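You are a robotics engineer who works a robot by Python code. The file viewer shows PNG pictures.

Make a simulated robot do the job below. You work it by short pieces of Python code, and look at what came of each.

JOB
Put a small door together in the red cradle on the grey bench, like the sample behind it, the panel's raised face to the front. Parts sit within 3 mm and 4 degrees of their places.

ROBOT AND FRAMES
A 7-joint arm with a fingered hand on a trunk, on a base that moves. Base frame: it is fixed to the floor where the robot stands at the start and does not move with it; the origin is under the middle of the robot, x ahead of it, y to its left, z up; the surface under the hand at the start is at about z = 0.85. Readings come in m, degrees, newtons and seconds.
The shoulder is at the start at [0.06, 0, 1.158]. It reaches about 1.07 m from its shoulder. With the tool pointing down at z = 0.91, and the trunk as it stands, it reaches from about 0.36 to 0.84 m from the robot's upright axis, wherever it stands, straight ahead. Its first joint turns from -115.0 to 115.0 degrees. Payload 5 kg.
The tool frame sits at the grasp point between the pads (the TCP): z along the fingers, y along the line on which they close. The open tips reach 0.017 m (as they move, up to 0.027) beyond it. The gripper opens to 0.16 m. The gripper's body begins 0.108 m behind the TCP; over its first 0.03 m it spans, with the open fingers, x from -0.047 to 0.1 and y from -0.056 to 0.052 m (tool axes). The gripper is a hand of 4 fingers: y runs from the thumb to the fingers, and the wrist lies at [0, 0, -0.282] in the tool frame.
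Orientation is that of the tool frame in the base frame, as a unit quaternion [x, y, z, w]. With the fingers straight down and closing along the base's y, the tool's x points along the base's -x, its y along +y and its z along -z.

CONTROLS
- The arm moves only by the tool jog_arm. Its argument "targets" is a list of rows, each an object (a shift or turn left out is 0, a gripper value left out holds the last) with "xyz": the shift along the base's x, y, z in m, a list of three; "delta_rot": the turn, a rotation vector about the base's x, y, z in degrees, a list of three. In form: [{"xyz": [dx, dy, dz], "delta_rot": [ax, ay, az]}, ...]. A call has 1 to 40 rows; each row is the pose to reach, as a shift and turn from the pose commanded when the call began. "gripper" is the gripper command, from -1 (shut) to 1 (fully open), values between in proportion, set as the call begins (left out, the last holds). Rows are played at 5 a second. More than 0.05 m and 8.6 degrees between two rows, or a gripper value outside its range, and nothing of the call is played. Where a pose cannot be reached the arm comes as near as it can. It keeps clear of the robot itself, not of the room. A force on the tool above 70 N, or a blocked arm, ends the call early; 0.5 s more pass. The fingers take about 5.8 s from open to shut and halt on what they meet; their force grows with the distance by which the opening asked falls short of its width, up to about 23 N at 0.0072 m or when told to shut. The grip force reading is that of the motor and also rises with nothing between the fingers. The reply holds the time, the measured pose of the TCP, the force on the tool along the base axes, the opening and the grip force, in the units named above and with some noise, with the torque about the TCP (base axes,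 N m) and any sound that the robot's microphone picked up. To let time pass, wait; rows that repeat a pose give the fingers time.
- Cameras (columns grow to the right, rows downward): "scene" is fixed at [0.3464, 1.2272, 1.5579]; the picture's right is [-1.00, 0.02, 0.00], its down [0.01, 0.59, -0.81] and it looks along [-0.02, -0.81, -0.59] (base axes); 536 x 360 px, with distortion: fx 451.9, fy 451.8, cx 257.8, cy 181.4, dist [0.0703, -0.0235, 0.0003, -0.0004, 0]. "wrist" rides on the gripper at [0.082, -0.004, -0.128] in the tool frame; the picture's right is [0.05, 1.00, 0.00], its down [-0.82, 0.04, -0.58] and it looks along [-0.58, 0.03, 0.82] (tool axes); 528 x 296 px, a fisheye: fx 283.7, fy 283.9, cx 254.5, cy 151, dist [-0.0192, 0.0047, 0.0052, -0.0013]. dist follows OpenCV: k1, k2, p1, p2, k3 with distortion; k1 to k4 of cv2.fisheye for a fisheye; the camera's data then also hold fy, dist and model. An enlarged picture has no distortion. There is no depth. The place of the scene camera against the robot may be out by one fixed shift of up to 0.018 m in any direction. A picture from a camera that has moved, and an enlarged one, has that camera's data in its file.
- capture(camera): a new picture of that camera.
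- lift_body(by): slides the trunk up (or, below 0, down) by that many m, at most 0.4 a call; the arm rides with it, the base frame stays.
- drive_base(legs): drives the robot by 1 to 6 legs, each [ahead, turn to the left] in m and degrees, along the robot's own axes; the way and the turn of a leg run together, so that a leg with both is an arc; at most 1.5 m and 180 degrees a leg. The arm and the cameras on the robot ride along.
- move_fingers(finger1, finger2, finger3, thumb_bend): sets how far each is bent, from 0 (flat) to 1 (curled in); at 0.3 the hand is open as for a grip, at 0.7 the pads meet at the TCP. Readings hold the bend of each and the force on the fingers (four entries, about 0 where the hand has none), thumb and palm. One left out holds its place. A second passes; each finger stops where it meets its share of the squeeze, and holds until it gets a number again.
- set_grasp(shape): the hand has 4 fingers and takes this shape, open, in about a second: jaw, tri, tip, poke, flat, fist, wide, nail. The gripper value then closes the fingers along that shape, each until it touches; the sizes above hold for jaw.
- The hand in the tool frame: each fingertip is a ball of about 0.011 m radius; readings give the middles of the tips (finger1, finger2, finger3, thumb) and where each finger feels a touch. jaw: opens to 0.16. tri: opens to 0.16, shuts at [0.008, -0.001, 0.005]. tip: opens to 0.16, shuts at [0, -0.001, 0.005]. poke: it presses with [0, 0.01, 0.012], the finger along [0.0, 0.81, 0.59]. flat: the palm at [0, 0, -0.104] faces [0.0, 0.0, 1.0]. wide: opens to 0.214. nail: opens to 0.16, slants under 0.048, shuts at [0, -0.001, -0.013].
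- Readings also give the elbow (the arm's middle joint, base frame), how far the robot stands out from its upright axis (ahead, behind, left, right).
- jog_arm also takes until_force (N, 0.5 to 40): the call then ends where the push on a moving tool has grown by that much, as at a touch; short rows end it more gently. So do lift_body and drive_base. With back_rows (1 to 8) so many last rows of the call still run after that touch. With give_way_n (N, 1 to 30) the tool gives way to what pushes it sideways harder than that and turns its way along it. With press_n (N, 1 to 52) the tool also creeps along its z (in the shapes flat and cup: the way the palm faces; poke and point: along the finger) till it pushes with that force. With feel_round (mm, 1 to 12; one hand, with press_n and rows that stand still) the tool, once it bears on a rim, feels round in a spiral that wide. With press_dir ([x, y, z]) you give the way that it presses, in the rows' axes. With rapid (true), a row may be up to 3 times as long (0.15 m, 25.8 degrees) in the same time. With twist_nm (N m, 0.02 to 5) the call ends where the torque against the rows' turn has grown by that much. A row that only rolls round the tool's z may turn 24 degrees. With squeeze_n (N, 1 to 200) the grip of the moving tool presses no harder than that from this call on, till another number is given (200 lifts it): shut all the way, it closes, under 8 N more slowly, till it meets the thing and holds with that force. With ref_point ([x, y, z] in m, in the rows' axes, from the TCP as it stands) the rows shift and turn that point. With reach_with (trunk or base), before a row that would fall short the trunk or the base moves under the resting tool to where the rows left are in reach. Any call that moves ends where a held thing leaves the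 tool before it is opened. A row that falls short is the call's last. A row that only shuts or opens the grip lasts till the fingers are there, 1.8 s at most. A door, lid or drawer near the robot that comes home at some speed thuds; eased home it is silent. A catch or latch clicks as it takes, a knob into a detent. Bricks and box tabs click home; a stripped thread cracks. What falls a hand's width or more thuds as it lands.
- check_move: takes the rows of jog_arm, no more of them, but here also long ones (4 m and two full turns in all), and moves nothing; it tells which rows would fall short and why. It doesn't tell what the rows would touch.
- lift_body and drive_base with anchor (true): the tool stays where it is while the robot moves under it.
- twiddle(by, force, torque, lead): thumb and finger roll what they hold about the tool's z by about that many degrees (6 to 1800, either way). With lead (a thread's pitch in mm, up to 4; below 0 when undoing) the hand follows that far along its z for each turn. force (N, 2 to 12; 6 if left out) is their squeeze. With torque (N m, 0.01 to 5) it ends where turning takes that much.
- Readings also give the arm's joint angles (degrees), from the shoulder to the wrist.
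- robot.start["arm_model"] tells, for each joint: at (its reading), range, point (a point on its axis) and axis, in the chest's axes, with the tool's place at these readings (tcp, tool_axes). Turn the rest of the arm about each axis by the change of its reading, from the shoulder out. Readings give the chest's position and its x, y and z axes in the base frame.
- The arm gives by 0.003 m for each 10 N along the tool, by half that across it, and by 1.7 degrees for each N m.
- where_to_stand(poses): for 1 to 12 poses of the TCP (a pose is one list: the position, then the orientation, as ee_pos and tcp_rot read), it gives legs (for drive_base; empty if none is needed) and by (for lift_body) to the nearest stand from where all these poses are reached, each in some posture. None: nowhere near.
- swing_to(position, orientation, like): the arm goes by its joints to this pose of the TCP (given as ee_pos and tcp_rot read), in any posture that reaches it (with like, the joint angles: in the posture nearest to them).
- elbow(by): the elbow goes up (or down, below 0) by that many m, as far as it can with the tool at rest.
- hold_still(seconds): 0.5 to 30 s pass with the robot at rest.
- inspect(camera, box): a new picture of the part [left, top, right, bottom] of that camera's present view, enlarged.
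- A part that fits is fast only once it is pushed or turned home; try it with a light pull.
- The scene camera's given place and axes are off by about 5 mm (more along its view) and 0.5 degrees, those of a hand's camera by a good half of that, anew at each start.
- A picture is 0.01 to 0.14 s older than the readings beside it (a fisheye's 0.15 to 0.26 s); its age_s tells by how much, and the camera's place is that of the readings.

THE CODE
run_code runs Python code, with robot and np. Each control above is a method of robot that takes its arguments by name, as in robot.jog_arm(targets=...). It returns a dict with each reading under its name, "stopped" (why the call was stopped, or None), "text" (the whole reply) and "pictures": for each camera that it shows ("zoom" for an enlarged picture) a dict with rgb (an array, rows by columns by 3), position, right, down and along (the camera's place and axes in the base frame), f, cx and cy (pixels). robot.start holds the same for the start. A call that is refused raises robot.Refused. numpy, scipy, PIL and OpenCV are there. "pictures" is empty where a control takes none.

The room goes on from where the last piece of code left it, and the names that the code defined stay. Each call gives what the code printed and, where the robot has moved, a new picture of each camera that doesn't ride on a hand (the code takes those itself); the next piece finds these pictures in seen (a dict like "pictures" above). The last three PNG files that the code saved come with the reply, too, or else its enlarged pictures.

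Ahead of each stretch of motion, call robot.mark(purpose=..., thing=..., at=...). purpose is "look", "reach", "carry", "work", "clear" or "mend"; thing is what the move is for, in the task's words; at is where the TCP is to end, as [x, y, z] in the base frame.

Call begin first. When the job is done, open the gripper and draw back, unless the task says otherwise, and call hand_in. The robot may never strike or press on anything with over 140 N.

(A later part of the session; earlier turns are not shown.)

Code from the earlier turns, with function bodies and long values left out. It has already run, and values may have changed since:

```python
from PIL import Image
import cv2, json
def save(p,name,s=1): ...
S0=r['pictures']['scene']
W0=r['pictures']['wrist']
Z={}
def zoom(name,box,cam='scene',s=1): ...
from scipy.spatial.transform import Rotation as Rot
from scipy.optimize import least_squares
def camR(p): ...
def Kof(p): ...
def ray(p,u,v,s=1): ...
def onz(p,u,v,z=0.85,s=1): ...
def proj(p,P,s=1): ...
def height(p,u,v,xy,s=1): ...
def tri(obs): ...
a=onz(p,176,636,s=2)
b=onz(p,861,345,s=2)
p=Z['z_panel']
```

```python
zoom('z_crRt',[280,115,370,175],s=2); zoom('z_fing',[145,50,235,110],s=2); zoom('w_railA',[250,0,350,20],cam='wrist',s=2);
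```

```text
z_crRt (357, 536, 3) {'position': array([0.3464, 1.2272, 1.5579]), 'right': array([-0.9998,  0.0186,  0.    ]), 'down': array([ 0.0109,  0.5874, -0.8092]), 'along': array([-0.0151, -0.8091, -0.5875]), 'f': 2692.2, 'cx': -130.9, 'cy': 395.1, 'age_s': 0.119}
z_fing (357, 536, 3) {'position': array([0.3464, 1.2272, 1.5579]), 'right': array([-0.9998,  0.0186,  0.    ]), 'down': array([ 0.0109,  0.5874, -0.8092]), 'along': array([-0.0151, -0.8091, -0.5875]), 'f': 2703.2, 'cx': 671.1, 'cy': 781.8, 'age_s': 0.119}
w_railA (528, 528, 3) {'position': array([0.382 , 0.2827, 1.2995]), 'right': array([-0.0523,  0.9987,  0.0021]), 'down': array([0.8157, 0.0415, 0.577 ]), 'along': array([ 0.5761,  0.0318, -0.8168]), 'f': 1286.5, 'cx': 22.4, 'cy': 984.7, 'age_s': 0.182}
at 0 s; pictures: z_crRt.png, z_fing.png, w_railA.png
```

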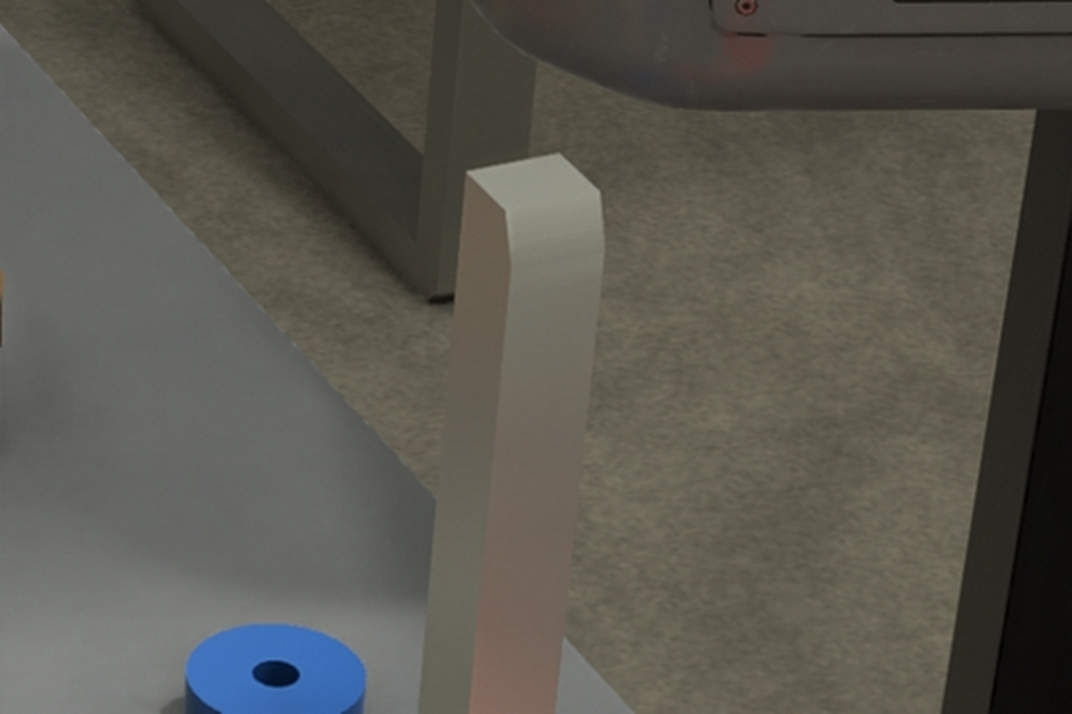

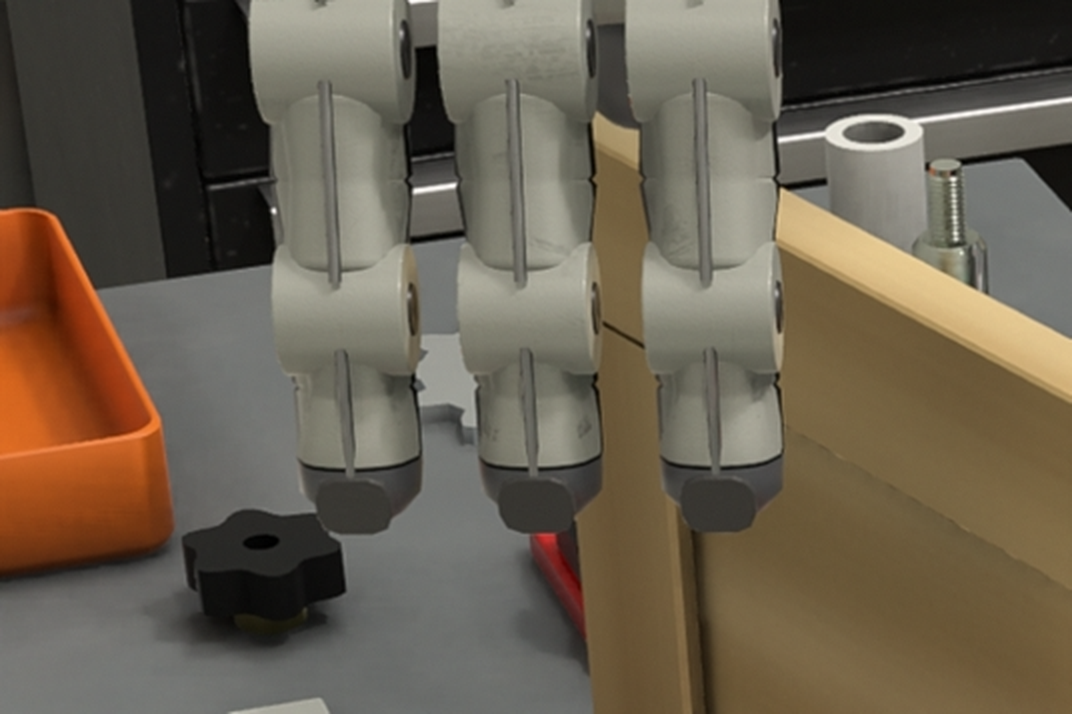

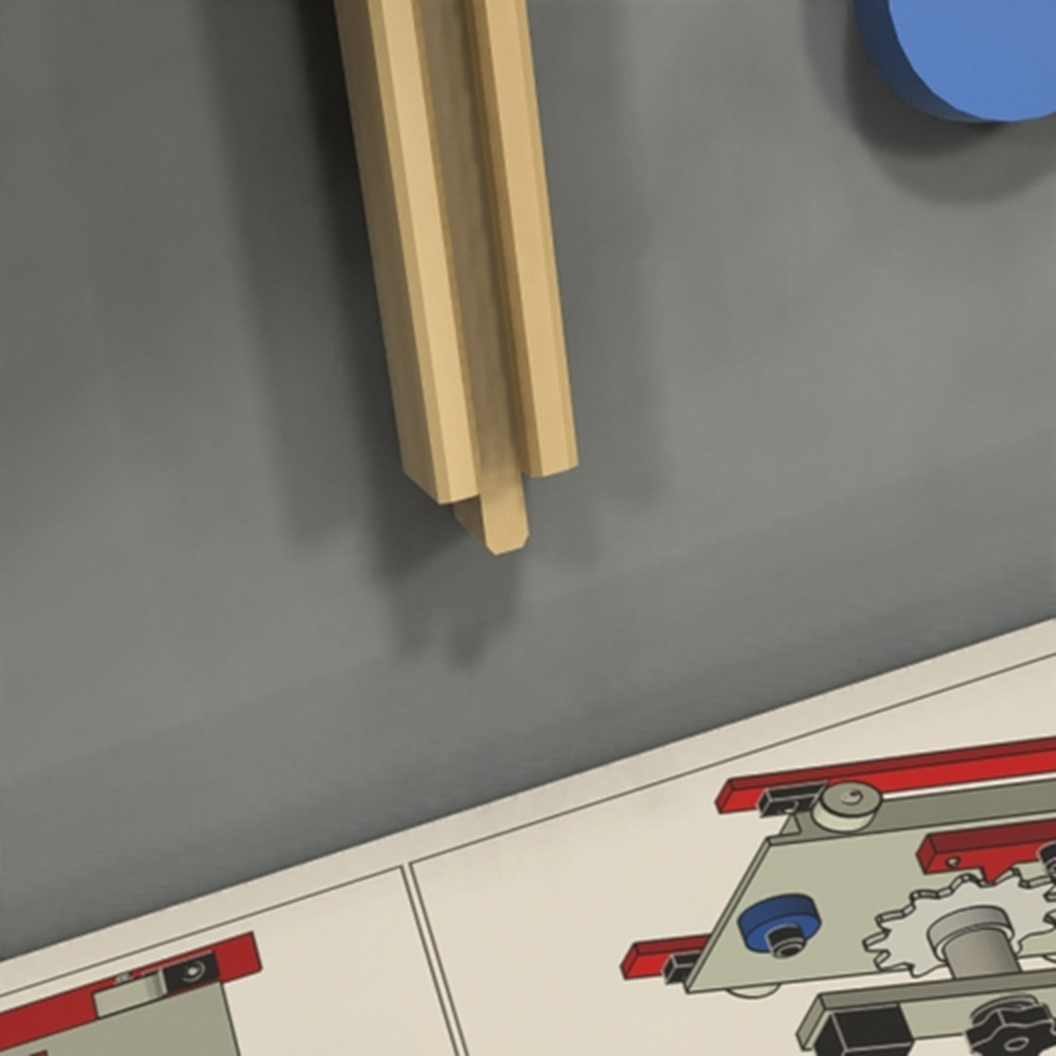

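```python
CAL={'scene':np.zeros(6),'wrist':np.zeros(6)}
def kind(p): return 'scene' if np.linalg.norm(np.array(p['position'])-S0['position'])<1e-3 else 'wrist'
def cor(p,cal=None):
    cal=cal or CAL; c=cal[kind(p)]; R=camR(p); U,_,Vt=np.linalg.svd(R); R=U@Vt
    q=dict(p); q['position']=np.array(p['position'])+R@c[:3]; R2=R@Rot.from_rotvec(c[3:]).as_matrix()
    q['right'],q['down'],q['along']=R2.T; return q
OBS={ # name: (list of (pic,u,v) at 2x, height over bench or None)
'rA':([('z_railA',217,312),('w_railA',578,465)],None),
'su_nb':([('z_stiles',893,249),('w_st1',380,408)],0),
'su_nt':([('z_stiles',884,153),('w_st1',257,481)],None),
'su_fb':([('z_stiles',164,391),('w_st2',464,640)],0),
'su_ft':([('z_stiles',138,293),('w_st2',408,762)],None),
'sd_nb':([('z_stiles',861,345),('w_st1',719,436)],0),
'sd_nt':([('z_stiles',851,245),('w_st1',631,509)],None),
'sbase':([('z_sample',281,460),('w_st1',735,243)],None),
'pan':([('z_panel',402,70),('w_panel',535,560)],None),
'lev':([('z_panel',370,684),('w_panel',591,605)],None),
'bar':([('z_panel',636,217),('w_panel',177,182)],None),
}
st=robot.start; Rt=Rot.from_quat(st['tcp_rot']).as_matrix()
FIX=[('z_fing',u,470,np.array(st['ee_pos'])+Rt@np.array(t),8.) for u,t in zip((722,541,360),[[.03,.0905,.0065],[0,.0905,.0065],[-.03,.0905,.0065]])]
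def BA(verbose=True):
    global ZB,PTS
    names=list(OBS); X0=[tri([ray(cor(Z[n]),u,v,2) for n,u,v in OBS[k][0]])[0] for k in names]
    def res(x):
        cal={'scene':x[:6],'wrist':x[6:12]}; zb=x[12]; P=x[13:].reshape(-1,3); r=[]; C={}
        for k,X in zip(names,P):
            for n,u,v in OBS[k][0]:
                if n not in C: C[n]=cor(Z[n],cal)
                sig=max(1.5,0.0004*2*C[n]['f']/np.linalg.norm(X-C[n]['position']))
                r+=list((proj(C[n],X,2)[0]-[u,v])/sig)
            if OBS[k][1] is not None: r.append((X[2]-zb-OBS[k][1])/0.0007)
        for n,u,v,X,sg in FIX: r+=list((proj(cor(Z[n],cal),X,2)[0]-[u,v])/sg)
        r+=list(x[:3]/0.012)+list(x[3:6]/np.radians(.5))+list(x[6:9]/0.0025)+list(x[9:12]/np.radians(.3))+[(zb-.85)/.005]
        return np.array(r)
    s=least_squares(res,np.r_[CAL['scene'],CAL['wrist'],.85,np.ravel(X0)],x_scale=1e-3,loss='soft_l1')
    CAL['scene']=s.x[:6];CAL['wrist']=s.x[6:12];ZB=s.x[12];PTS=dict(zip(names,s.x[13:].reshape(-1,3)))
    sd=np.sqrt(np.diag(np.linalg.inv(s.jac.T@s.jac)))
    if verbose:
        print('cost',s.cost,'n',len(s.fun),'max',np.abs(s.fun).max()); print(CAL,ZB); print('sd',sd[:13])
        for k in names: print(k,PTS[k])
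BA()
```

```text
cost 2.6636925445967403 n 66 max 0.8804582138925525
{'scene': array([ 0.0035,  0.0039,  0.0033,  0.001 , -0.0015, -0.0027]), 'wrist': array([ 0.0001, -0.0016, -0.0002, -0.0004, -0.0001,  0.0012])} 0.8505777702057867
sd [0.0043 0.0048 0.0082 0.0046 0.0042 0.004  0.0024 0.0017 0.0019 0.0039 0.0046 0.0045 0.0036]
rA [0.4117 0.3579 0.8949]
su_nb [ 0.5662 -0.0439  0.8504]
su_nt [ 0.5666 -0.0458  0.8923]
su_fb [0.8258 0.0621 0.8505]
su_ft [0.8269 0.0614 0.8926]
sd_nb [0.569  0.0331 0.8509]
sd_nt [0.5679 0.0346 0.8954]
sbase [0.5117 0.068  0.8874]
pan [0.3743 0.62   0.9864]
lev [0.3835 0.7763 0.8692]
bar [0.2886 0.5735 0.8649]
at 0 s; pictures: none, as the robot has not moved
```

```python
def CZ(n): return cor(Z[n])
p=CZ('z_crL'); a=onz(p,430,686,ZB,2); t=height(p,436,645,a,2); print('plate',a,t)
zp=ZB+0.010
L={k:onz(p,u,v,zp,2) for k,(u,v) in dict(post_in_b=(453,429),post_out_b=(524,513),post_out_f=(627,480),jb_out_o=(373,423),jb_out_i=(434,404),jb_in_o=(214,222),jf_in_i=(369,175)).items()}
print(height(p,394,324,L['jb_out_o'],2),height(p,452,326,L['jb_out_i'],2))
p=CZ('z_crLt'); print('post top',height(p,553,232,L['post_out_b'],2),height(p,667,199,L['post_out_f'],2),height(p,458,204,L['post_in_b'],2))
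p=CZ('z_crR')
Rr={k:onz(p,u,v,zp,2) for k,(u,v) in dict(post_in_f=(529,371),jb_in_o=(518,563),jb_in_i=(571,550),jf_in_i=(660,526),jf_in_o=(713,513),jb_out_o=(403,415),jf_out_i=(541,382)).items()}
u_=L['jb_out_o']-Rr['jb_out_o']; u_/=np.linalg.norm(u_); n_=np.array([u_[1],-u_[0],0]); print(u_,np.degrees(np.arctan2(u_[1],u_[0])))
c_=(L['jb_out_i']+Rr['jf_out_i'])/2; print('centre',c_)
for nm,D in (('L',L),('R',Rr)):
    for k,v in D.items(): print(nm,k,v,np.dot(v-c_,u_).round(4),np.dot(v-c_,n_).round(4))
p=CZ('z_sample'); 
# sample
a=onz(p,505,683,ZB,2); b=onz(p,285,518,ZB,2); c=onz(p,646,620,ZB,2); print('sbase',a,b,c)
a=onz(p,612,628,PTS['sbase'][2],2); a2=onz(p,643,616,PTS['sbase'][2],2); b=onz(p,294,403,PTS['sbase'][2],2); print('sample',a,a2,b,np.linalg.norm(a-b),height(p,611,238,a,2),height(p,612,332,a,2),height(p,612,546,a,2))
p=cor(S0); w=cor(W0)
for (u,v),(U,V) in [((278,216),(527,642)),((356,473),(1318,420)),((583,676),(1083,17)),((464,415),(489,158))]:
    print('sheet',tri([ray(p,u,v,2.5),ray(w,U,V,2.5)]))
p=CZ('z_railB'); a=onz(p,529,565,ZB,2); b=onz(p,353,427,ZB,2); print('railB',a,b,height(p,530,411,a,2),onz(p,592,544,ZB,2),np.degrees(np.arctan2(*(b-a)[1::-1])))
p=CZ('z_railA'); a=onz(p,226,481,ZB,2); b=onz(p,735,378,ZB,2); print('railA',a,b,np.linalg.norm(a-b),np.degrees(np.arctan2(*(a-b)[1::-1])))
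p=CZ('z_panel'); zt=PTS['pan'][2]; print('panel',[onz(p,u,v,zt,2) for u,v in [(402,70),(414,65),(647,554),(665,549)]])
p=CZ('z_stiles'); print('sd far',onz(p,176,636,ZB,2))
```

```text
plate [0.0953 0.6535 0.8506] [0.0958 0.6532 0.8604]
[0.0956 0.6061 0.8845] [0.0841 0.602  0.8796]
post top [0.0755 0.6257 1.0438] [0.0568 0.6188 1.0441] [0.0828 0.6074 1.034 ]
[-0.3487  0.9372  0.    ] 110.40953990941446
centre [0.1221 0.4713 0.8606]
L post_in_b [0.0822 0.6076 0.8606] 0.1417 0.0102
L post_out_b [0.0748 0.6261 0.8606] 0.1616 0.0097
L post_out_f [0.0558 0.6192 0.8606] 0.1618 -0.0105
L jb_out_o [0.0954 0.6061 0.8606] 0.1357 0.022
L jb_out_i [0.0841 0.602  0.8606] 0.1358 0.01
L jb_in_o [0.1128 0.5594 0.8606] 0.0858 0.022
L jf_in_i [0.083  0.5484 0.8606] 0.0859 -0.0098
R post_in_f [0.1621 0.3367 0.8606] -0.1401 -0.0094
R jb_in_o [0.1728 0.3993 0.8606] -0.0851 0.0224
R jb_in_i [0.1616 0.3954 0.8606] -0.0849 0.0105
R jf_in_i [0.1425 0.388  0.8606] -0.0851 -0.0099
R jf_in_o [0.1311 0.3841 0.8606] -0.0849 -0.022
R jb_out_o [0.1903 0.3512 0.8606] -0.1363 0.022
R jf_out_i [0.1601 0.3405 0.8606] -0.1358 -0.01
sbase [0.3894 0.2237 0.8506] [0.5123 0.0666 0.8506] [0.3192 0.1689 0.8506]
sample [0.3368 0.2311 0.8874] [0.3218 0.2209 0.8874] [0.5103 0.0055 0.8874] 0.2845520512777918 [0.3365 0.2311 1.0898] [0.3362 0.2311 1.0448] [0.3367 0.2311 0.9336]
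sheet (array([0.6634, 0.2462, 1.1153]), [np.float64(0.0003012008411383403), np.float64(0.00030120084113810703)])
sheet (array([0.5185, 0.642 , 1.1161]), [np.float64(4.998694198198904e-05), np.float64(4.998694198208086e-05)])
sheet (array([0.3794, 0.5838, 0.864 ]), [np.float64(0.003191329717911106), np.float64(0.0031913297179110797)])
sheet (array([0.5226, 0.1949, 0.8596]), [np.float64(0.0016087953493154864), np.float64(0.0016087953493155267)])
railB [0.2763 0.115  0.8506] [0.3179 0.0491 0.8506] [0.277 0.115 0.894] [0.2604 0.1056 0.8506] -57.745198282878334
railA [0.4117 0.3574 0.8506] [0.3051 0.3242 0.8506] 0.11157211144673548 17.32519268462172
panel [array([0.3741, 0.62  , 0.9864]), array([0.3701, 0.6176, 0.9864]), array([0.3019, 0.8146, 0.9864]), array([0.2968, 0.813 , 0.9864])]
sd far [0.7765 0.2223 0.8506]
at 0 s; pictures: none, as the robot has not moved
```

```python
from scipy.spatial.transform import Slerp
from scipy.ndimage import gaussian_filter1d
AM=robot.start['arm_model']
def fk(q,chest=np.array([0,0,1.1578])):
    R=np.eye(3); t=np.zeros(3); pts=[]
    for i in range(7):
        p=np.array(AM['point'][i]); a=np.array(AM['axis'][i]); a=a/np.linalg.norm(a)
        pts.append(R@p+t+chest)
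        Ri=Rot.from_rotvec(a*np.radians(q[i]-AM['at'][i])).as_matrix(); t=t+R@(p-Ri@p); R=R@Ri
    return R@np.array(AM['tcp'])+t+chest, R@np.array(AM['tool_axes']).T, np.array(pts)
def ik(P,R,q0,chest=np.array([0,0,1.1578])):
    lo,hi=np.array(AM['range']).T; q0=np.clip(q0,lo+.01,hi-.01)
    def f(q):
        p,r,_=fk(q,chest); return np.r_[(p-P)*1000,Rot.from_matrix(r@R.as_matrix().T).as_rotvec()*300,(q-q0)*0.02]
    s=least_squares(f,q0,bounds=(lo,hi)); return s.x,np.linalg.norm(s.fun[:6])
def ori(az,tilt=0):
    # tool x toward azimuth az; tilt>0 leans the wrist toward the camera's (+x) side
    a=np.radians(az); h=np.array([np.cos(a),np.sin(a),0]); t=np.radians(tilt); up=np.array([0,0,1.])
    z=-up*np.cos(t)-h*np.sin(t); x=h*np.cos(t)-up*np.sin(t)
    return Rot.from_matrix(np.c_[x,np.cross(z,x),z])
CMD=[np.array(st['ee_pos']),Rot.from_quat(st['tcp_rot'])]; LAST=st
def path(wps,v=0.04,w=7.5,blend=0.03,start=None,ease=True):
    W=[tuple(start or CMD)]+[(np.array(p,float),r) for p,r in wps]; P=[];Q=[]
    for (p0,r0),(p1,r1) in zip(W,W[1:]):
        n=max(2,int(40*max(np.linalg.norm(p1-p0)/v,np.degrees((r1*r0.inv()).magnitude())/w)))
        t=np.arange(n)/n; P+=list(p0+np.outer(t,p1-p0)); Q+=list(Slerp([0,1],Rot.concatenate([r0,r1]))(t).as_quat())
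    P.append(W[-1][0]);Q.append(W[-1][1].as_quat()); P=np.array(P);Q=np.array(Q)
    for i in range(1,len(Q)):
        if Q[i]@Q[i-1]<0: Q[i]*=-1
    if blend and len(W)>2:
        sg=40*blend/v; X=np.c_[P,Q]; m=min(len(X)-1,int(4*sg)+1)
        Xp=np.r_[2*X[0]-X[m:0:-1],X,2*X[-1]-X[-2:-m-2:-1]]; Y=gaussian_filter1d(Xp,sg,axis=0)[m:m+len(X)]; Y[0]=X[0];Y[-1]=X[-1]; P,Q=Y[:,:3],Y[:,3:]
    Rr=Rot.from_quat(Q); ds=np.maximum(np.linalg.norm(np.diff(P,axis=0),axis=1)/v,np.degrees((Rr[1:]*Rr[:-1].inv()).magnitude())/w)+1e-9
    s=np.r_[0,np.cumsum(ds)]; n=max(1,int(np.ceil(s[-1]-1e-6)))
    while True:
        k=np.arange(n); wgt=np.minimum(1,np.minimum((k+1)/2.5,(n-k)/3.0)) if ease else np.ones(n)
        if wgt.sum()>=s[-1]-1e-6: break
        n+=1
    si=np.minimum(np.cumsum(wgt)/wgt.sum()*s[-1],s[-1])
    Pi=np.c_[[np.interp(si,s,P[:,j]) for j in range(3)]].T; Ri=Slerp(s,Rr)(si)
    return [(Pi[i],Ri[i]) for i in range(n)]
def rows(poses): return [{'xyz':[float(x) for x in p-CMD[0]],'delta_rot':[float(x) for x in (r*CMD[1].inv()).as_rotvec(degrees=True)]} for p,r in poses]
KEYS=['stopped','time_s','ee_pos','tcp_rot','ft_force','moment','finger_gap','gripper_force','bend','finger forces','fingertips','joint angles','elbow','chest position']
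def show(r): print({k:r.get(k) for k in KEYS})
def play(poses,full=False,**kw):
    global LAST
    r=robot.jog_arm(targets=rows(poses),**kw); LAST=r
    if r['stopped'] or 'press_n' in kw or 'give_way_n' in kw: CMD[0]=np.array(r['ee_pos']);CMD[1]=Rot.from_quat(r['tcp_rot'])
    else: CMD[0],CMD[1]=np.array(poses[-1][0]),poses[-1][1]
    print(r['text']) if full else show(r)
    return r
def check(poses): print(robot.check_move(targets=rows(poses))['text'])
def sim(poses,q,chest=np.array([0,0,1.1578])):
    e=0
    for p,r in poses: q,er=ik(p,r,q,chest); e=max(e,er)
    return q,e
CC=c_+0.0008*u_; AZ=110.41; U=u_.copy(); N=n_.copy(); UP=np.array([0,0,1.])
def cr(u,n,z): return np.r_[(CC+u*U+n*N)[:2],z]
keys=[('su',[.70,0,.885],ori(202.2)),('up',[.70,0,1.17],ori(202.2)),('mid',[.45,.35,1.17],ori(250)),('cr',cr(0,0,1.1),ori(290.4)),('cr',cr(0,0,.895),ori(290.4)),('cr',cr(0,0,1.12),ori(290.4)),
('Bup',[.32,.04,1.12],ori(302.3,30)),('B',[.308,.046,.88],ori(302.3,30)),('Bup',[.32,.04,1.15],ori(302.3,20)),('Rup',cr(-.11,0,1.15),ori(290.4,-60)),('R',cr(-.11,0,.985),ori(290.4,-60)),('Rup',cr(-.05,0,1.12),ori(290.4,-50)),
('Aup',[.34,.35,1.12],ori(197.3,20)),('A',[.345,.327,.88],ori(197.3,30)),('Aup',[.34,.35,1.12],ori(197.3,20)),('Lup',cr(.11,0,1.1),ori(110.4,-60)),('L',cr(.11,0,.985),ori(110.4,-60)),('Lup',cr(.05,0,1.12),ori(110.4,-50)),('pan',[.336,.716,.965],ori(110.4)),('panup',[.336,.716,1.08],ori(110.4)),('cr',cr(0,0,1.16),ori(110.4))]
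q=np.array(st['joint angles']); cur=tuple(CMD)
for nm,p,r in keys:
    q,e=sim(path([(p,r)],v=.08,w=15,start=cur,ease=False),q); cur=(np.array(p),r); print(nm,q.round(0),round(e,1),fk(q)[2][[3,5]].round(2).tolist())
check([(np.array(p),r) for _,p,r in keys[:12]])
```

```text
su [  11.   49.   18.   82.  -33.   60. -117.] 0.0 [[0.37, -0.05, 1.38], [0.7, 0.0, 1.17]]
up [  10.   34.   18.   64.  -41.  101. -137.] 0.0 [[0.31, -0.03, 1.46], [0.7, 0.0, 1.45]]
mid [ -11.   18.   38.   92.  -37.   89. -135.] 0.0 [[0.2, 0.05, 1.52], [0.45, 0.35, 1.45]]
cr [ -36.   17.   55.  107.  -36.   75. -125.] 0.0 [[0.15, 0.1, 1.52], [0.12, 0.47, 1.38]]
cr [ -48.   36.   41.  117.  -48.   47. -100.] 0.0 [[0.21, 0.2, 1.45], [0.12, 0.47, 1.18]]
cr [ -36.   15.   54.  106.  -35.   78. -128.] 0.0 [[0.14, 0.1, 1.53], [0.12, 0.47, 1.4]]
Bup [ -85.  -18.  -55.  139.  -29.   61. -172.] 202.7 [[0.08, -0.1, 1.53], [0.34, 0.12, 1.33]]
B [-112.  -18.  -93.  147.  -33.   40. -172.] 180.2 [[0.14, -0.1, 1.53], [0.34, 0.07, 1.23]]
Bup [ -81.  -18.  -47.  135.  -35.   70. -172.] 180.9 [[0.07, -0.1, 1.53], [0.34, 0.14, 1.36]]
Rup [ -80.   32.   11.   90.  -90.  156. -172.] 108.7 [[0.09, 0.24, 1.46], [0.07, 0.59, 1.29]]
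R [ -74.   49.   20.   92.  -74.  130. -141.] 0.0 [[0.13, 0.31, 1.39], [0.08, 0.6, 1.13]]
Rup [ -78.   37.   17.   81.  -81.  147. -162.] 0.0 [[0.1, 0.26, 1.44], [0.06, 0.63, 1.3]]
Aup [-53.  -4.   7. 124. -32.  54. -51.] 0.0 [[0.06, 0.01, 1.55], [0.25, 0.32, 1.38]]
A [ -55.   24.    8.  143. -118.   29.   54.] 0.0 [[0.17, 0.16, 1.5], [0.21, 0.29, 1.12]]
Aup [-43.  -4.  16. 124. -31.  54. -52.] 0.0 [[0.06, 0.01, 1.55], [0.25, 0.32, 1.38]]
Lup [-51.  10.  22. 135. 106.  38. -64.] 0.0 [[0.11, 0.09, 1.53], [0.17, 0.35, 1.24]]
L [-57.  27.  17. 136. 123.  49. -95.] 0.0 [[0.16, 0.18, 1.49], [0.17, 0.35, 1.13]]
Lup [-53.  -2.  17. 136.  74.  36. -31.] 0.0 [[0.07, 0.03, 1.55], [0.18, 0.32, 1.3]]
pan [-73.  68. -17.  31. -14.  98.  14.] 0.0 [[0.18, 0.35, 1.27], [0.34, 0.72, 1.25]]
panup [-71.  70. -21.  12. -22. 122.   4.] 7.6 [[0.2, 0.35, 1.26], [0.33, 0.71, 1.36]]
cr [-100.    8.  -19.  102.  -21.   84.   35.] 0.0 [[0.06, 0.09, 1.54], [0.12, 0.47, 1.44]]
would fall short: row 7, 8, 9, 10 (row 7: joint 7 at its end (1 is at the shoulder); short by 0.044 m and 3.0 degrees; another posture of the arm reaches the last pose; with reach_with the robot looks for a place from which the rows are in reach)
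fingertips at the last pose, as now bent (base frame): [[0.063, 0.371, 1.138], [0.057, 0.389, 1.115], [0.05, 0.407, 1.092], [0.226, 0.454, 1.117]]
at 0 s; pictures: scene
```

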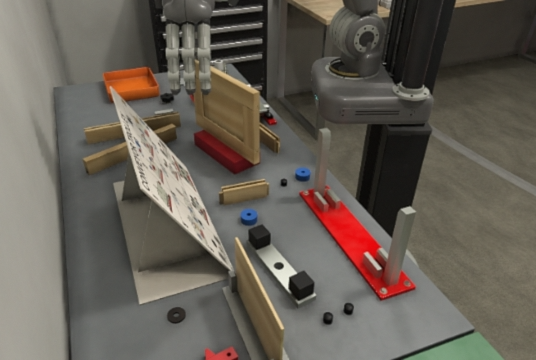

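```python
G1=np.array([0.6998,-0.0001,0.955])
ps=path([([0.67,0.035,1.165],ori(202.2)),([0.6998,0,1.08],ori(202.2)),(G1,ori(202.2))]); print(len(ps)); check(ps)
robot.mark(purpose='reach',thing='lower long bar of the door',at=[0.70,0.0,0.887])
r=play(ps,gripper=-0.3,full=True)
def cap(name,cam='wrist',s=2):
    p=robot.capture(camera=cam)['pictures'][cam]; Z[name]=p; save(p,name+'.png',s); return p
cap('w1'); zoom('z_hand',[50,0,230,170],s=2)
```

```text
16
every row is in reach
fingertips at the last pose, as now bent (base frame): [[0.638, 0.072, 0.948], [0.666, 0.083, 0.948], [0.693, 0.095, 0.948], [0.734, -0.085, 0.95]]
time_s: 3.7
ee_pos: [0.6988, -0.0009, 0.9549]
tcp_rot: [-0.19, 0.982, 0.001, -0.001]
ft_force: [-0.5, 0.7, -0.2]
moment: [0.02, -0.01, 0.01]
finger_gap: 0.0562
gripper_force: 0.0
shape: jaw
bend: [0.56, 0.56, 0.56, 0.56]
finger forces: [0.0, 0.0, 0.1, 0.0, 0.1, 0.1]
fingertips: [[0.0299, 0.0375, 0.006], [-0.0006, 0.0383, 0.0056], [-0.0294, 0.0377, 0.0058], [-0.0003, -0.0397, 0.0046]]
joint angles: [10.7, 43.3, 16.3, 81.1, -31.6, 67.6, -122.0]
elbow: [0.3466, -0.0441, 1.4134]
joints allow a turn about the tool's z of: [360.0, -60.0]
trunk travel left (down, up): [-0.767, 0.223]
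robot x, y, heading: [-0.0029, 0.002, -0.2]
stands out: [0.755, 0.302, 0.345, 0.345]
chest position: [-0.0008, 0.0009, 1.1578]
chest axes: [[1.0, 0.0, 0.0], [0.0, 1.0, 0.0], [0.0, 0.0, 1.0]]
z_hand (357, 536, 3) {'position': array([0.3464, 1.2272, 1.5579]), 'right': array([-0.9998,  0.0186,  0.    ]), 'down': array([ 0.0109,  0.5874, -0.8092]), 'along': array([-0.0151, -0.8091, -0.5875]), 'f': 959.5, 'cx': 514.7, 'cy': 381.1, 'age_s': 0.092}
at 4 s; pictures: scene, w1.png, z_hand.png
```

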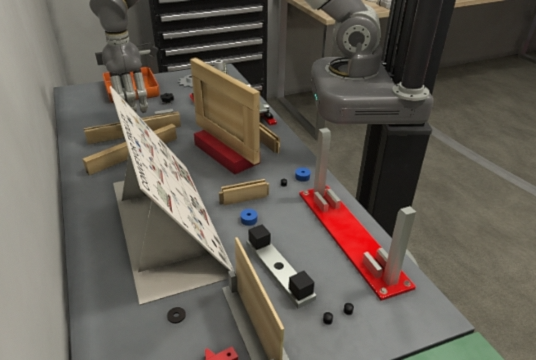

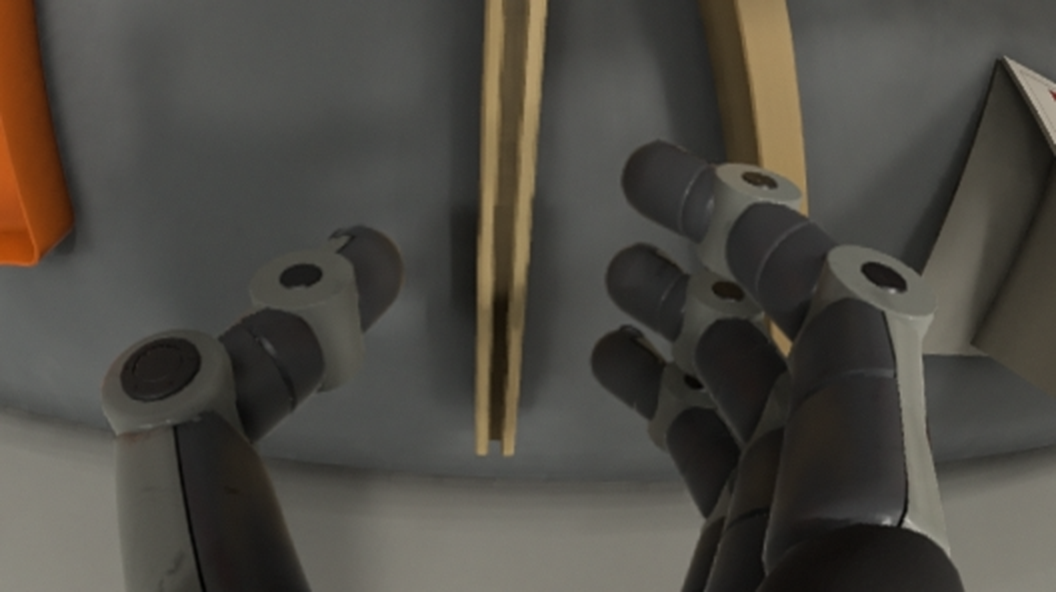

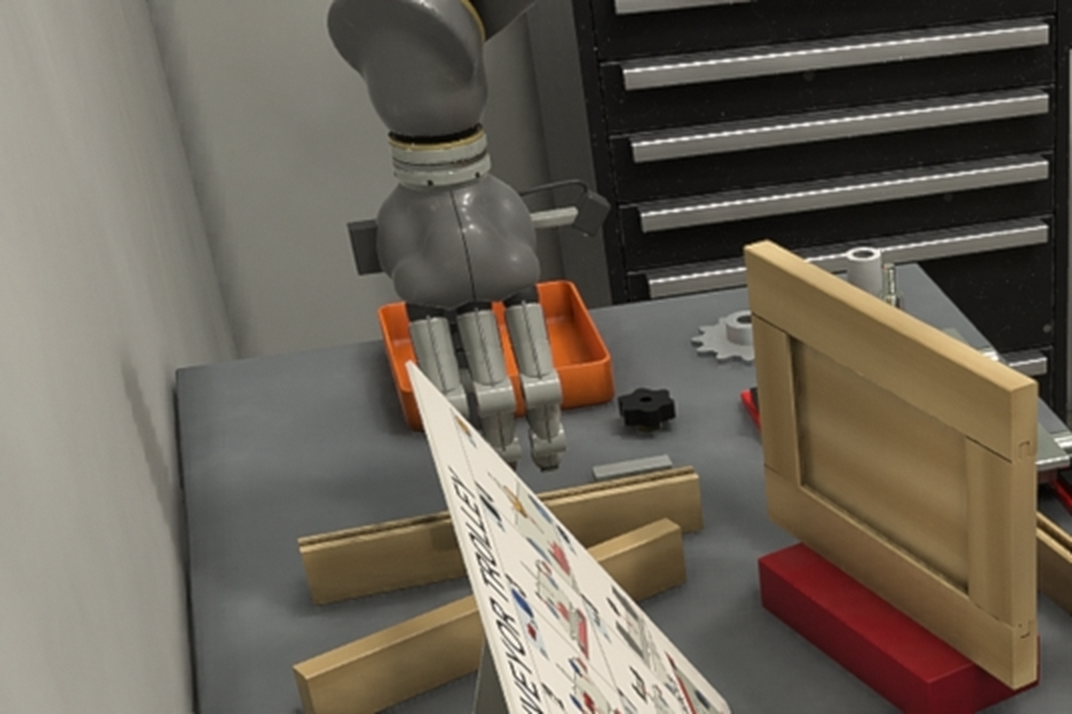

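```python
def zoom(name,box,cam='scene',s=2):
    r=robot.inspect(camera=cam,box=[int(round(b)) for b in box]); p=r['pictures']['zoom']; p['rd']={k:r.get(k) for k in KEYS}; Z[name]=p; save(p,name+'.png',s); return p
p=zoom('w1_end',[203,170,293,260],'wrist'); print(p['rd'],p['position'])
p=zoom('w1_near',[210,0,300,90],'wrist'); print(p['position'])
p=zoom('w1_tips',[150,50,370,220],'wrist'); print(p['position'])
```

```text
{'stopped': None, 'time_s': None, 'ee_pos': None, 'tcp_rot': None, 'ft_force': None, 'moment': None, 'finger_gap': None, 'gripper_force': None, 'bend': None, 'finger forces': None, 'fingertips': None, 'joint angles': None, 'elbow': None, 'chest position': None} [ 0.6239 -0.0346  1.0816]
[ 0.6239 -0.0346  1.0816]
[ 0.6239 -0.0346  1.0816]
at 4 s; pictures: w1_end.png, w1_near.png, w1_tips.png
```

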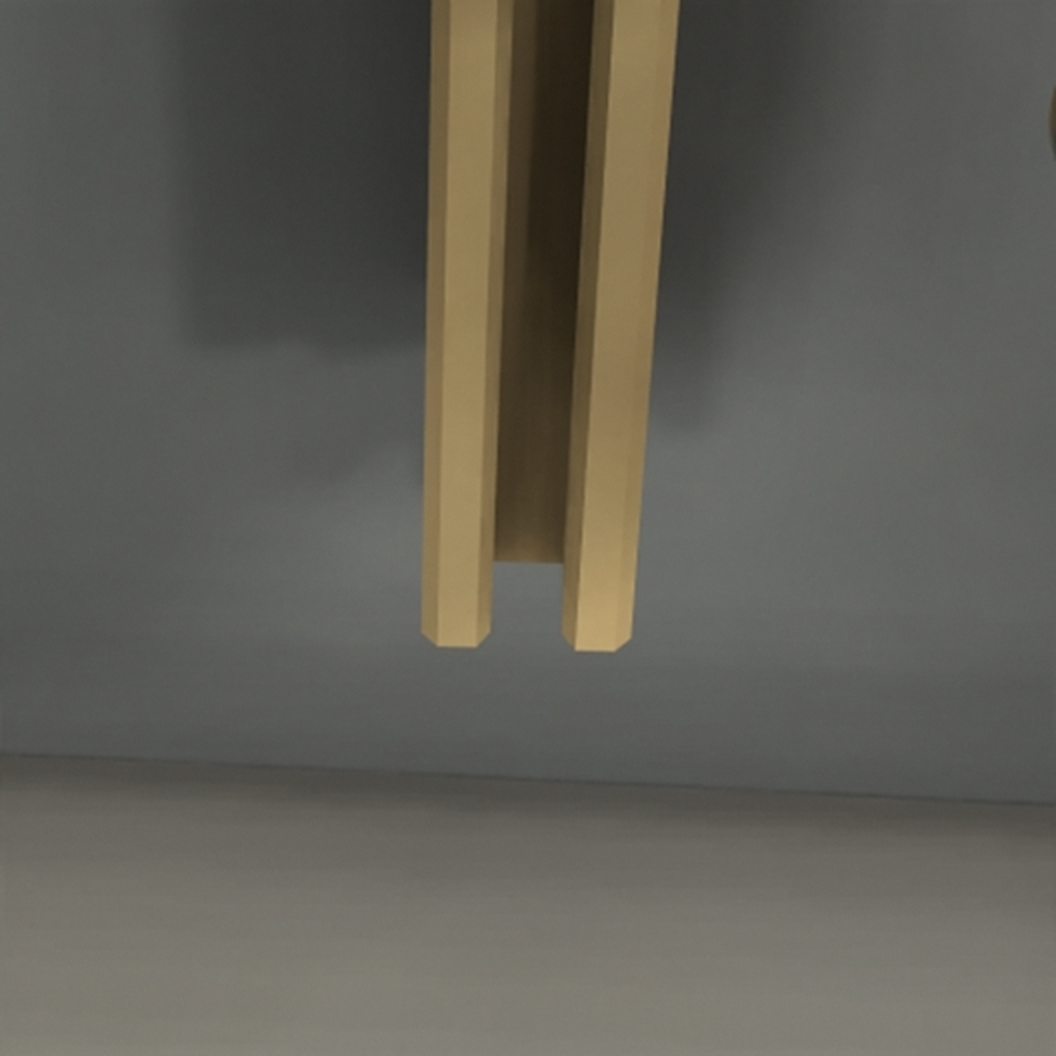

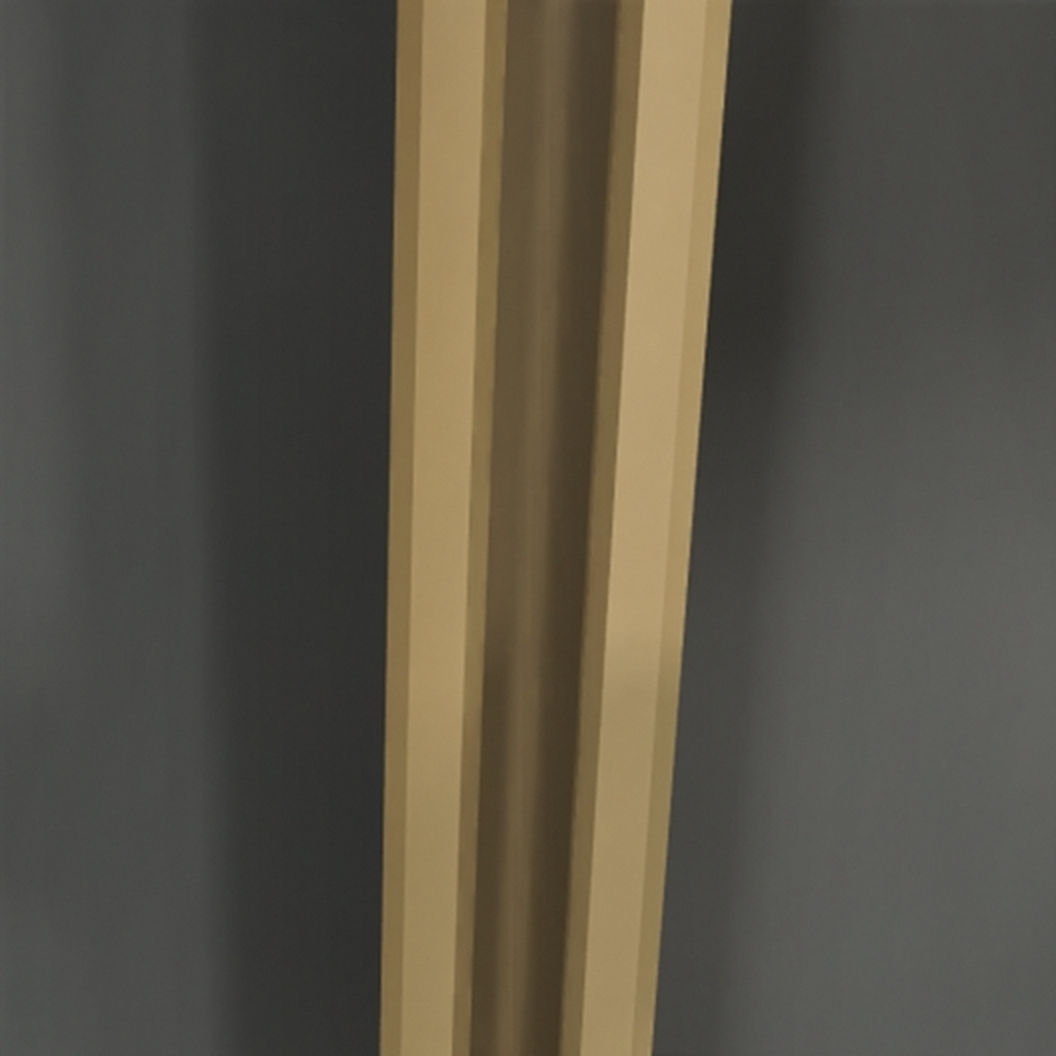

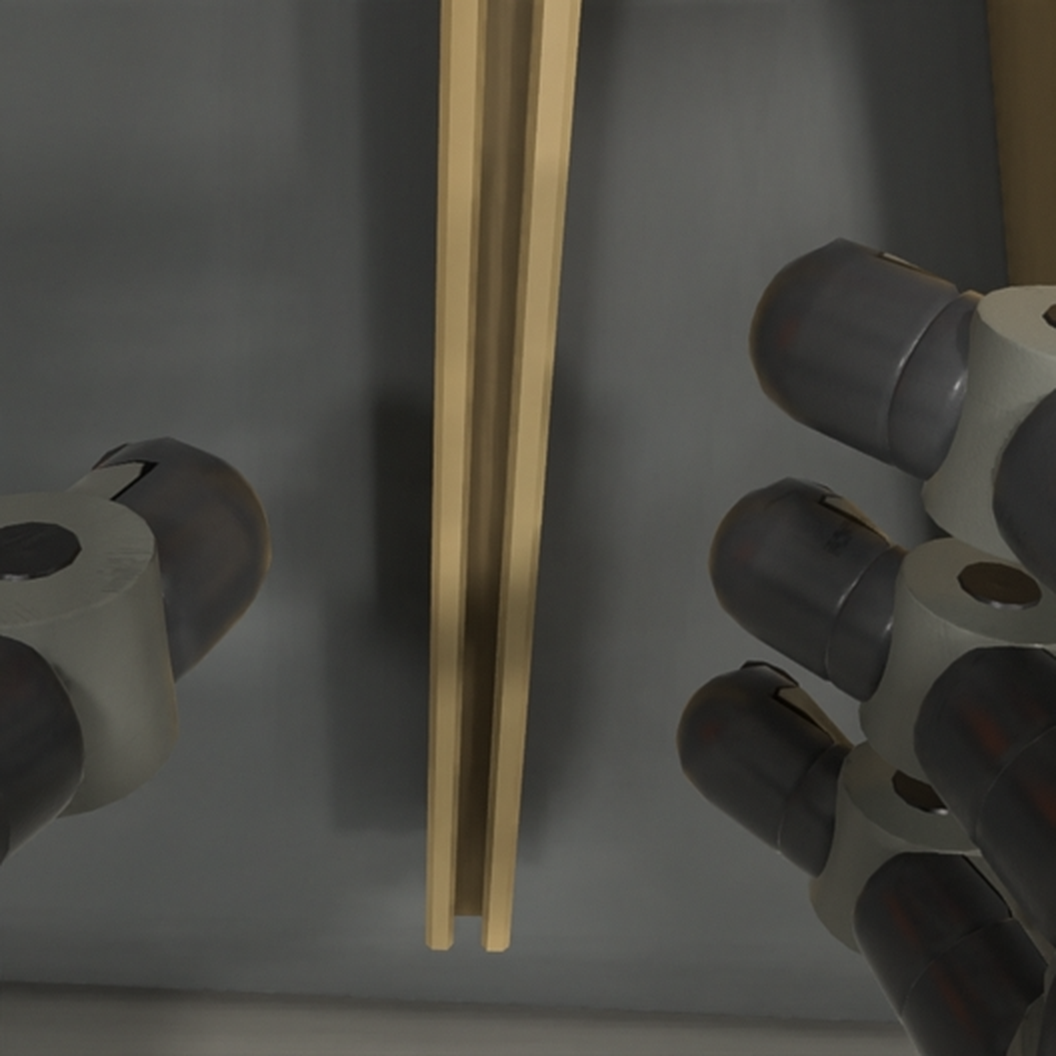

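```python
OBS['su_ft'][0].append(('w1_end',632,637))
OBS['su_ft2']=([('w_st2',347,780),('w1_end',438,645),('z_stiles',133,268)],None)
BA()
# wrist camera nominal mount, from the start picture
Rm=Rot.from_quat(LAST['tcp_rot']).as_matrix(); 
MR=Rot.concatenate([Rot.from_matrix(Rt.T@camR(W0)),Rot.from_matrix(Rm.T@camR(Z['w1']))]); print(MR.as_rotvec(degrees=True)); MR=MR.mean().as_matrix()
MT=np.array([Rt.T@(W0['position']-st['ee_pos']),Rm.T@(Z['w1']['position']-LAST['ee_pos'])]); print(MT); MT=MT.mean(0)
def toolof(p):
    R=Rot.from_matrix(camR(p)).as_matrix()@MR.T; return np.array(p['position'])-R@MT,R
def overlay(name,lines=(),balls=(),out=None,s=2):
    p=CZ(name); im=cv2.resize(np.asarray(p['rgb']).astype(np.uint8),None,fx=s,fy=s,interpolation=cv2.INTER_CUBIC)
    for L_ in lines:
        a,b=np.array(L_[0]),np.array(L_[1]); col=L_[2] if len(L_)>2 else (0,255,0)
        X=a+np.outer(np.linspace(0,1,30),b-a); X=X[(X-p['position'])@p['along']>0.02]
        if len(X)>1: cv2.polylines(im,[np.clip(proj(p,X,s)*16,-1e6,1e6).astype(np.int32)],False,col,1,cv2.LINE_AA,4)
    for c,rad in balls:
        d=c-p['position']; d/=np.linalg.norm(d); e=np.cross(d,[.3,.5,.8]); e/=np.linalg.norm(e); g=np.cross(d,e); t=np.linspace(0,6.2832,60)
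        cv2.polylines(im,[(proj(p,c+rad*(np.outer(np.cos(t),e)+np.outer(np.sin(t),g)),s)*16).astype(np.int32)],False,(0,255,255),1,cv2.LINE_AA,4)
    Image.fromarray(im).save(out or name+'_o.png')
T,R=toolof(Z['w1_tips'])
overlay('w1_tips',balls=[(T+R@np.array(t),0.011) for t in [[.03,.038,.006],[0,.038,.006],[-.03,.038,.006],[0,-.040,.004]]])
zt=PTS['su_ft'][2]
a=[onz(CZ('w1_end'),u,v,zt,2) for u,v in [(421,631),(491,633),(563,635),(632,637)]]
b=[onz(CZ('w1_near'),u,v,zt,2) for u,v in [(398,2),(506,2),(617,2),(731,2)]]
for x in a+b: print(x,R.T@(x-T))
```

```text
cost 3.705258495458299 n 74 max 0.8291801403852332
{'scene': array([ 0.0056,  0.0047,  0.005 ,  0.0021, -0.0041, -0.0021]), 'wrist': array([ 0.0008, -0.002 ,  0.0001, -0.003 ,  0.0002, -0.001 ])} 0.8525738799135553
sd [0.0033 0.0043 0.0054 0.0046 0.0031 0.0041 0.0024 0.0017 0.0017 0.0033 0.0041 0.0035 0.0024]
rA [0.4123 0.3581 0.8956]
su_nb [ 0.5671 -0.042   0.8524]
su_nt [ 0.5674 -0.0438  0.8942]
su_fb [0.8261 0.0639 0.8525]
su_ft [0.8267 0.0635 0.8947]
sd_nb [0.5698 0.0348 0.8528]
sd_nt [0.5686 0.0363 0.8971]
sbase [0.5125 0.0694 0.889 ]
pan [0.3742 0.6196 0.9864]
lev [0.3835 0.7755 0.8693]
bar [0.2892 0.5729 0.865 ]
su_ft2 [0.8333 0.0472 0.8959]
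[[-28.1192 -26.5034  84.0766]
 [-28.1015 -26.7462  84.0249]]
[[ 0.082  -0.0029 -0.1271]
 [ 0.0823 -0.003  -0.1266]]
[0.8339 0.0456 0.8947] [-0.1426 -0.007   0.06  ]
[0.8315 0.0515 0.8947] [-0.1426 -0.0006  0.06  ]
[0.8289 0.0576 0.8947] [-0.1425  0.006   0.06  ]
[0.8265 0.0635 0.8947] [-0.1425  0.0123  0.06  ]
[ 0.6383 -0.0347  0.8947] [ 0.0688 -0.0086  0.06  ]
[ 0.6357 -0.0291  0.8947] [ 0.0691 -0.0024  0.06  ]
[ 0.633  -0.0233  0.8947] [0.0695 0.004  0.06  ]
[ 0.6302 -0.0173  0.8947] [0.0698 0.0105 0.06  ]
at 4 s; pictures: w1_tips_o.png
```

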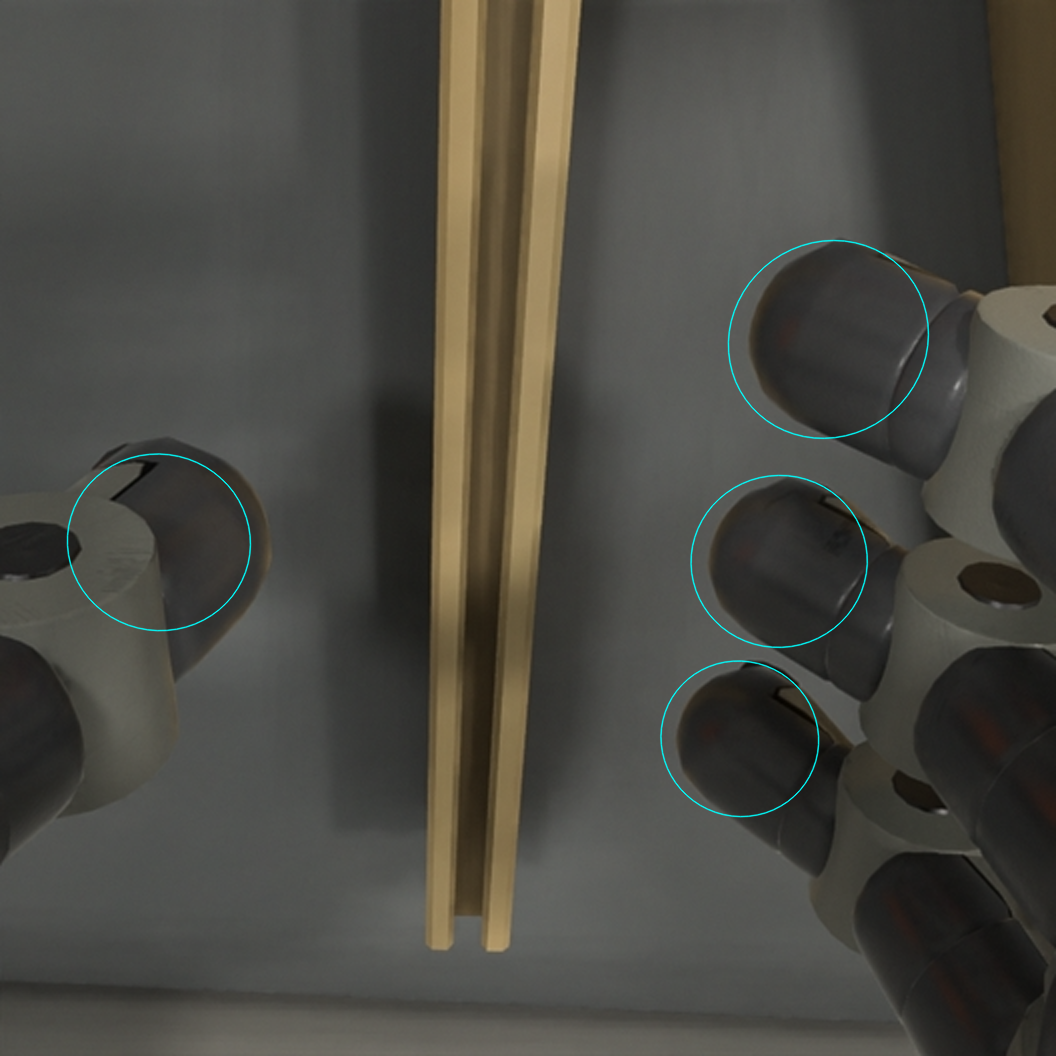

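```python
for (u,v),t in zip([(841,341),(791,562),(750,737),(170,546)],[[.03,.038,.006],[0,.038,.006],[-.03,.038,.006],[0,-.040,.004]]):
    FIX.append(('w1_tips',u,v,T+R@np.array(t),4.))
BA()
zt=PTS['su_ft'][2]
a=[onz(CZ('w1_end'),u,v,zt,2) for u,v in [(421,631),(632,637)]]
b=[onz(CZ('w1_near'),u,v,zt,2) for u,v in [(398,2),(731,2)]]
a=np.mean(a,0);b=np.mean(b,0); d=(a-b)/np.linalg.norm(a-b); Ls=np.dot(a-(PTS['su_nt']+PTS['su_nb'])/2,d)
c=a-d*Ls/2; az=np.degrees(np.arctan2(d[1],d[0])); print(c,az,Ls,T,np.degrees(np.arctan2(R[1,0],R[0,0]))%360,R[:,2])
```

```text
cost 4.349286525562362 n 82 max 0.9591497287801071
{'scene': array([ 0.0051,  0.0051,  0.0069,  0.0027, -0.0042, -0.0007]), 'wrist': array([-0.0006, -0.0024,  0.0007, -0.0043, -0.0003, -0.0006])} 0.8526107402183272
sd [0.003  0.0037 0.0042 0.0039 0.0025 0.0037 0.0007 0.0006 0.0009 0.0028 0.0039 0.0031 0.002 ]
rA [0.4129 0.3566 0.895 ]
su_nb [ 0.5674 -0.0432  0.8524]
su_nt [ 0.5677 -0.045   0.8942]
su_fb [0.8264 0.0622 0.8526]
su_ft [0.827  0.0618 0.8949]
sd_nb [0.5701 0.0335 0.8528]
sd_nt [0.569  0.0349 0.897 ]
sbase [0.5129 0.068  0.8887]
pan [0.375  0.6181 0.9856]
lev [0.3845 0.774  0.8686]
bar [0.2901 0.5714 0.8642]
su_ft2 [0.8335 0.0456 0.8961]
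[ 0.7009 -0.0002  0.8949] 22.30576720956009 0.2801097292253473 [ 0.699  -0.0011  0.9548] 201.8883477126634 [-0.0006  0.0008 -1.    ]
at 4 s; pictures: none, as the robot has not moved
```

```python
robot.mark(purpose='reach',thing='lower long bar of the door',at=[0.701,0.0,0.885])
r=play(path([([0.7015,0.0006,0.885],ori(202.55))],v=0.025),gripper=-0.55)
r=play([tuple(CMD)],gripper=-1,full=True)
MS=[]
def pose(name='tmp'):
    global MR,MT
    p=robot.capture(camera='wrist')['pictures']['wrist']; Z[name]=p
    Rm=Rot.from_quat(LAST['tcp_rot']).as_matrix(); MS.append((Rm.T@camR(p),Rm.T@(p['position']-LAST['ee_pos'])))
    return toolof(p)
print(pose('w2'))
zoom('w2_tips',[150,50,370,296],'wrist');
```

```text
{'stopped': None, 'time_s': 5.2, 'ee_pos': [0.7, 0.0, 0.8834], 'tcp_rot': [-0.194, 0.981, 0.0, -0.001], 'ft_force': [0.3, 0.2, 0.0], 'moment': [0.01, 0.0, 0.0], 'finger_gap': 0.0344, 'gripper_force': 0.0, 'bend': [0.61, 0.61, 0.61, 0.61], 'finger forces': [0.0, 0.0, 0.0, 0.0, 0.0, 0.0], 'fingertips': [[0.0302, 0.0279, 0.0066], [0.0005, 0.0281, 0.0052], [-0.0306, 0.0277, 0.0053], [-0.0005, -0.0288, 0.0042]], 'joint angles': [10.2, 49.2, 15.7, 81.8, -31.3, 59.9, -118.6], 'elbow': [0.3754, -0.0459, 1.3831], 'chest position': [-0.0008, 0.001, 1.1578]}
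time_s: 6.8
ee_pos: [0.7001, 0.0, 0.8834]
tcp_rot: [-0.195, 0.981, 0.001, 0.0]
ft_force: [-0.4, -0.1, -0.6]
mean force: [-0.11, -0.05, 0.15]
moment: [0.03, 0.0, 0.02]
finger_gap: 0.0145
gripper_force: 23.4
shape: jaw
bend: [0.66, 0.67, 0.67, 0.66]
finger forces: [7.0, 7.0, 7.0, 0.0, 20.8, 0.0]
fingertips: [[0.0298, 0.018, 0.0066], [-0.0003, 0.0186, 0.0062], [-0.0297, 0.0171, 0.0069], [0.0, -0.0189, 0.0039]]
touch: [[0.0294, 0.0099, 0.006], [-0.0004, 0.0088, 0.0062], [-0.0303, 0.0084, 0.0062], [0.0007, -0.0094, 0.0043]]
joint angles: [10.2, 49.2, 15.7, 81.8, -31.3, 59.8, -118.6]
elbow: [0.3754, -0.0459, 1.3831]
joints allow a turn about the tool's z of: [360.0, -60.0]
trunk travel left (down, up): [-0.767, 0.223]
robot x, y, heading: [-0.0029, 0.002, -0.2]
stands out: [0.759, 0.302, 0.345, 0.345]
chest position: [-0.0007, 0.0009, 1.1578]
chest axes: [[1.0, 0.0, -0.0001], [0.0, 1.0, 0.0], [0.0001, 0.0, 1.0]]
(array([0.7009, 0.0002, 0.8841]), array([[-0.9245, -0.3811, -0.0001],
       [-0.3811,  0.9245,  0.0011],
       [-0.0004,  0.0011, -1.    ]]))
at 7 s; pictures: scene, w2_tips.png
```

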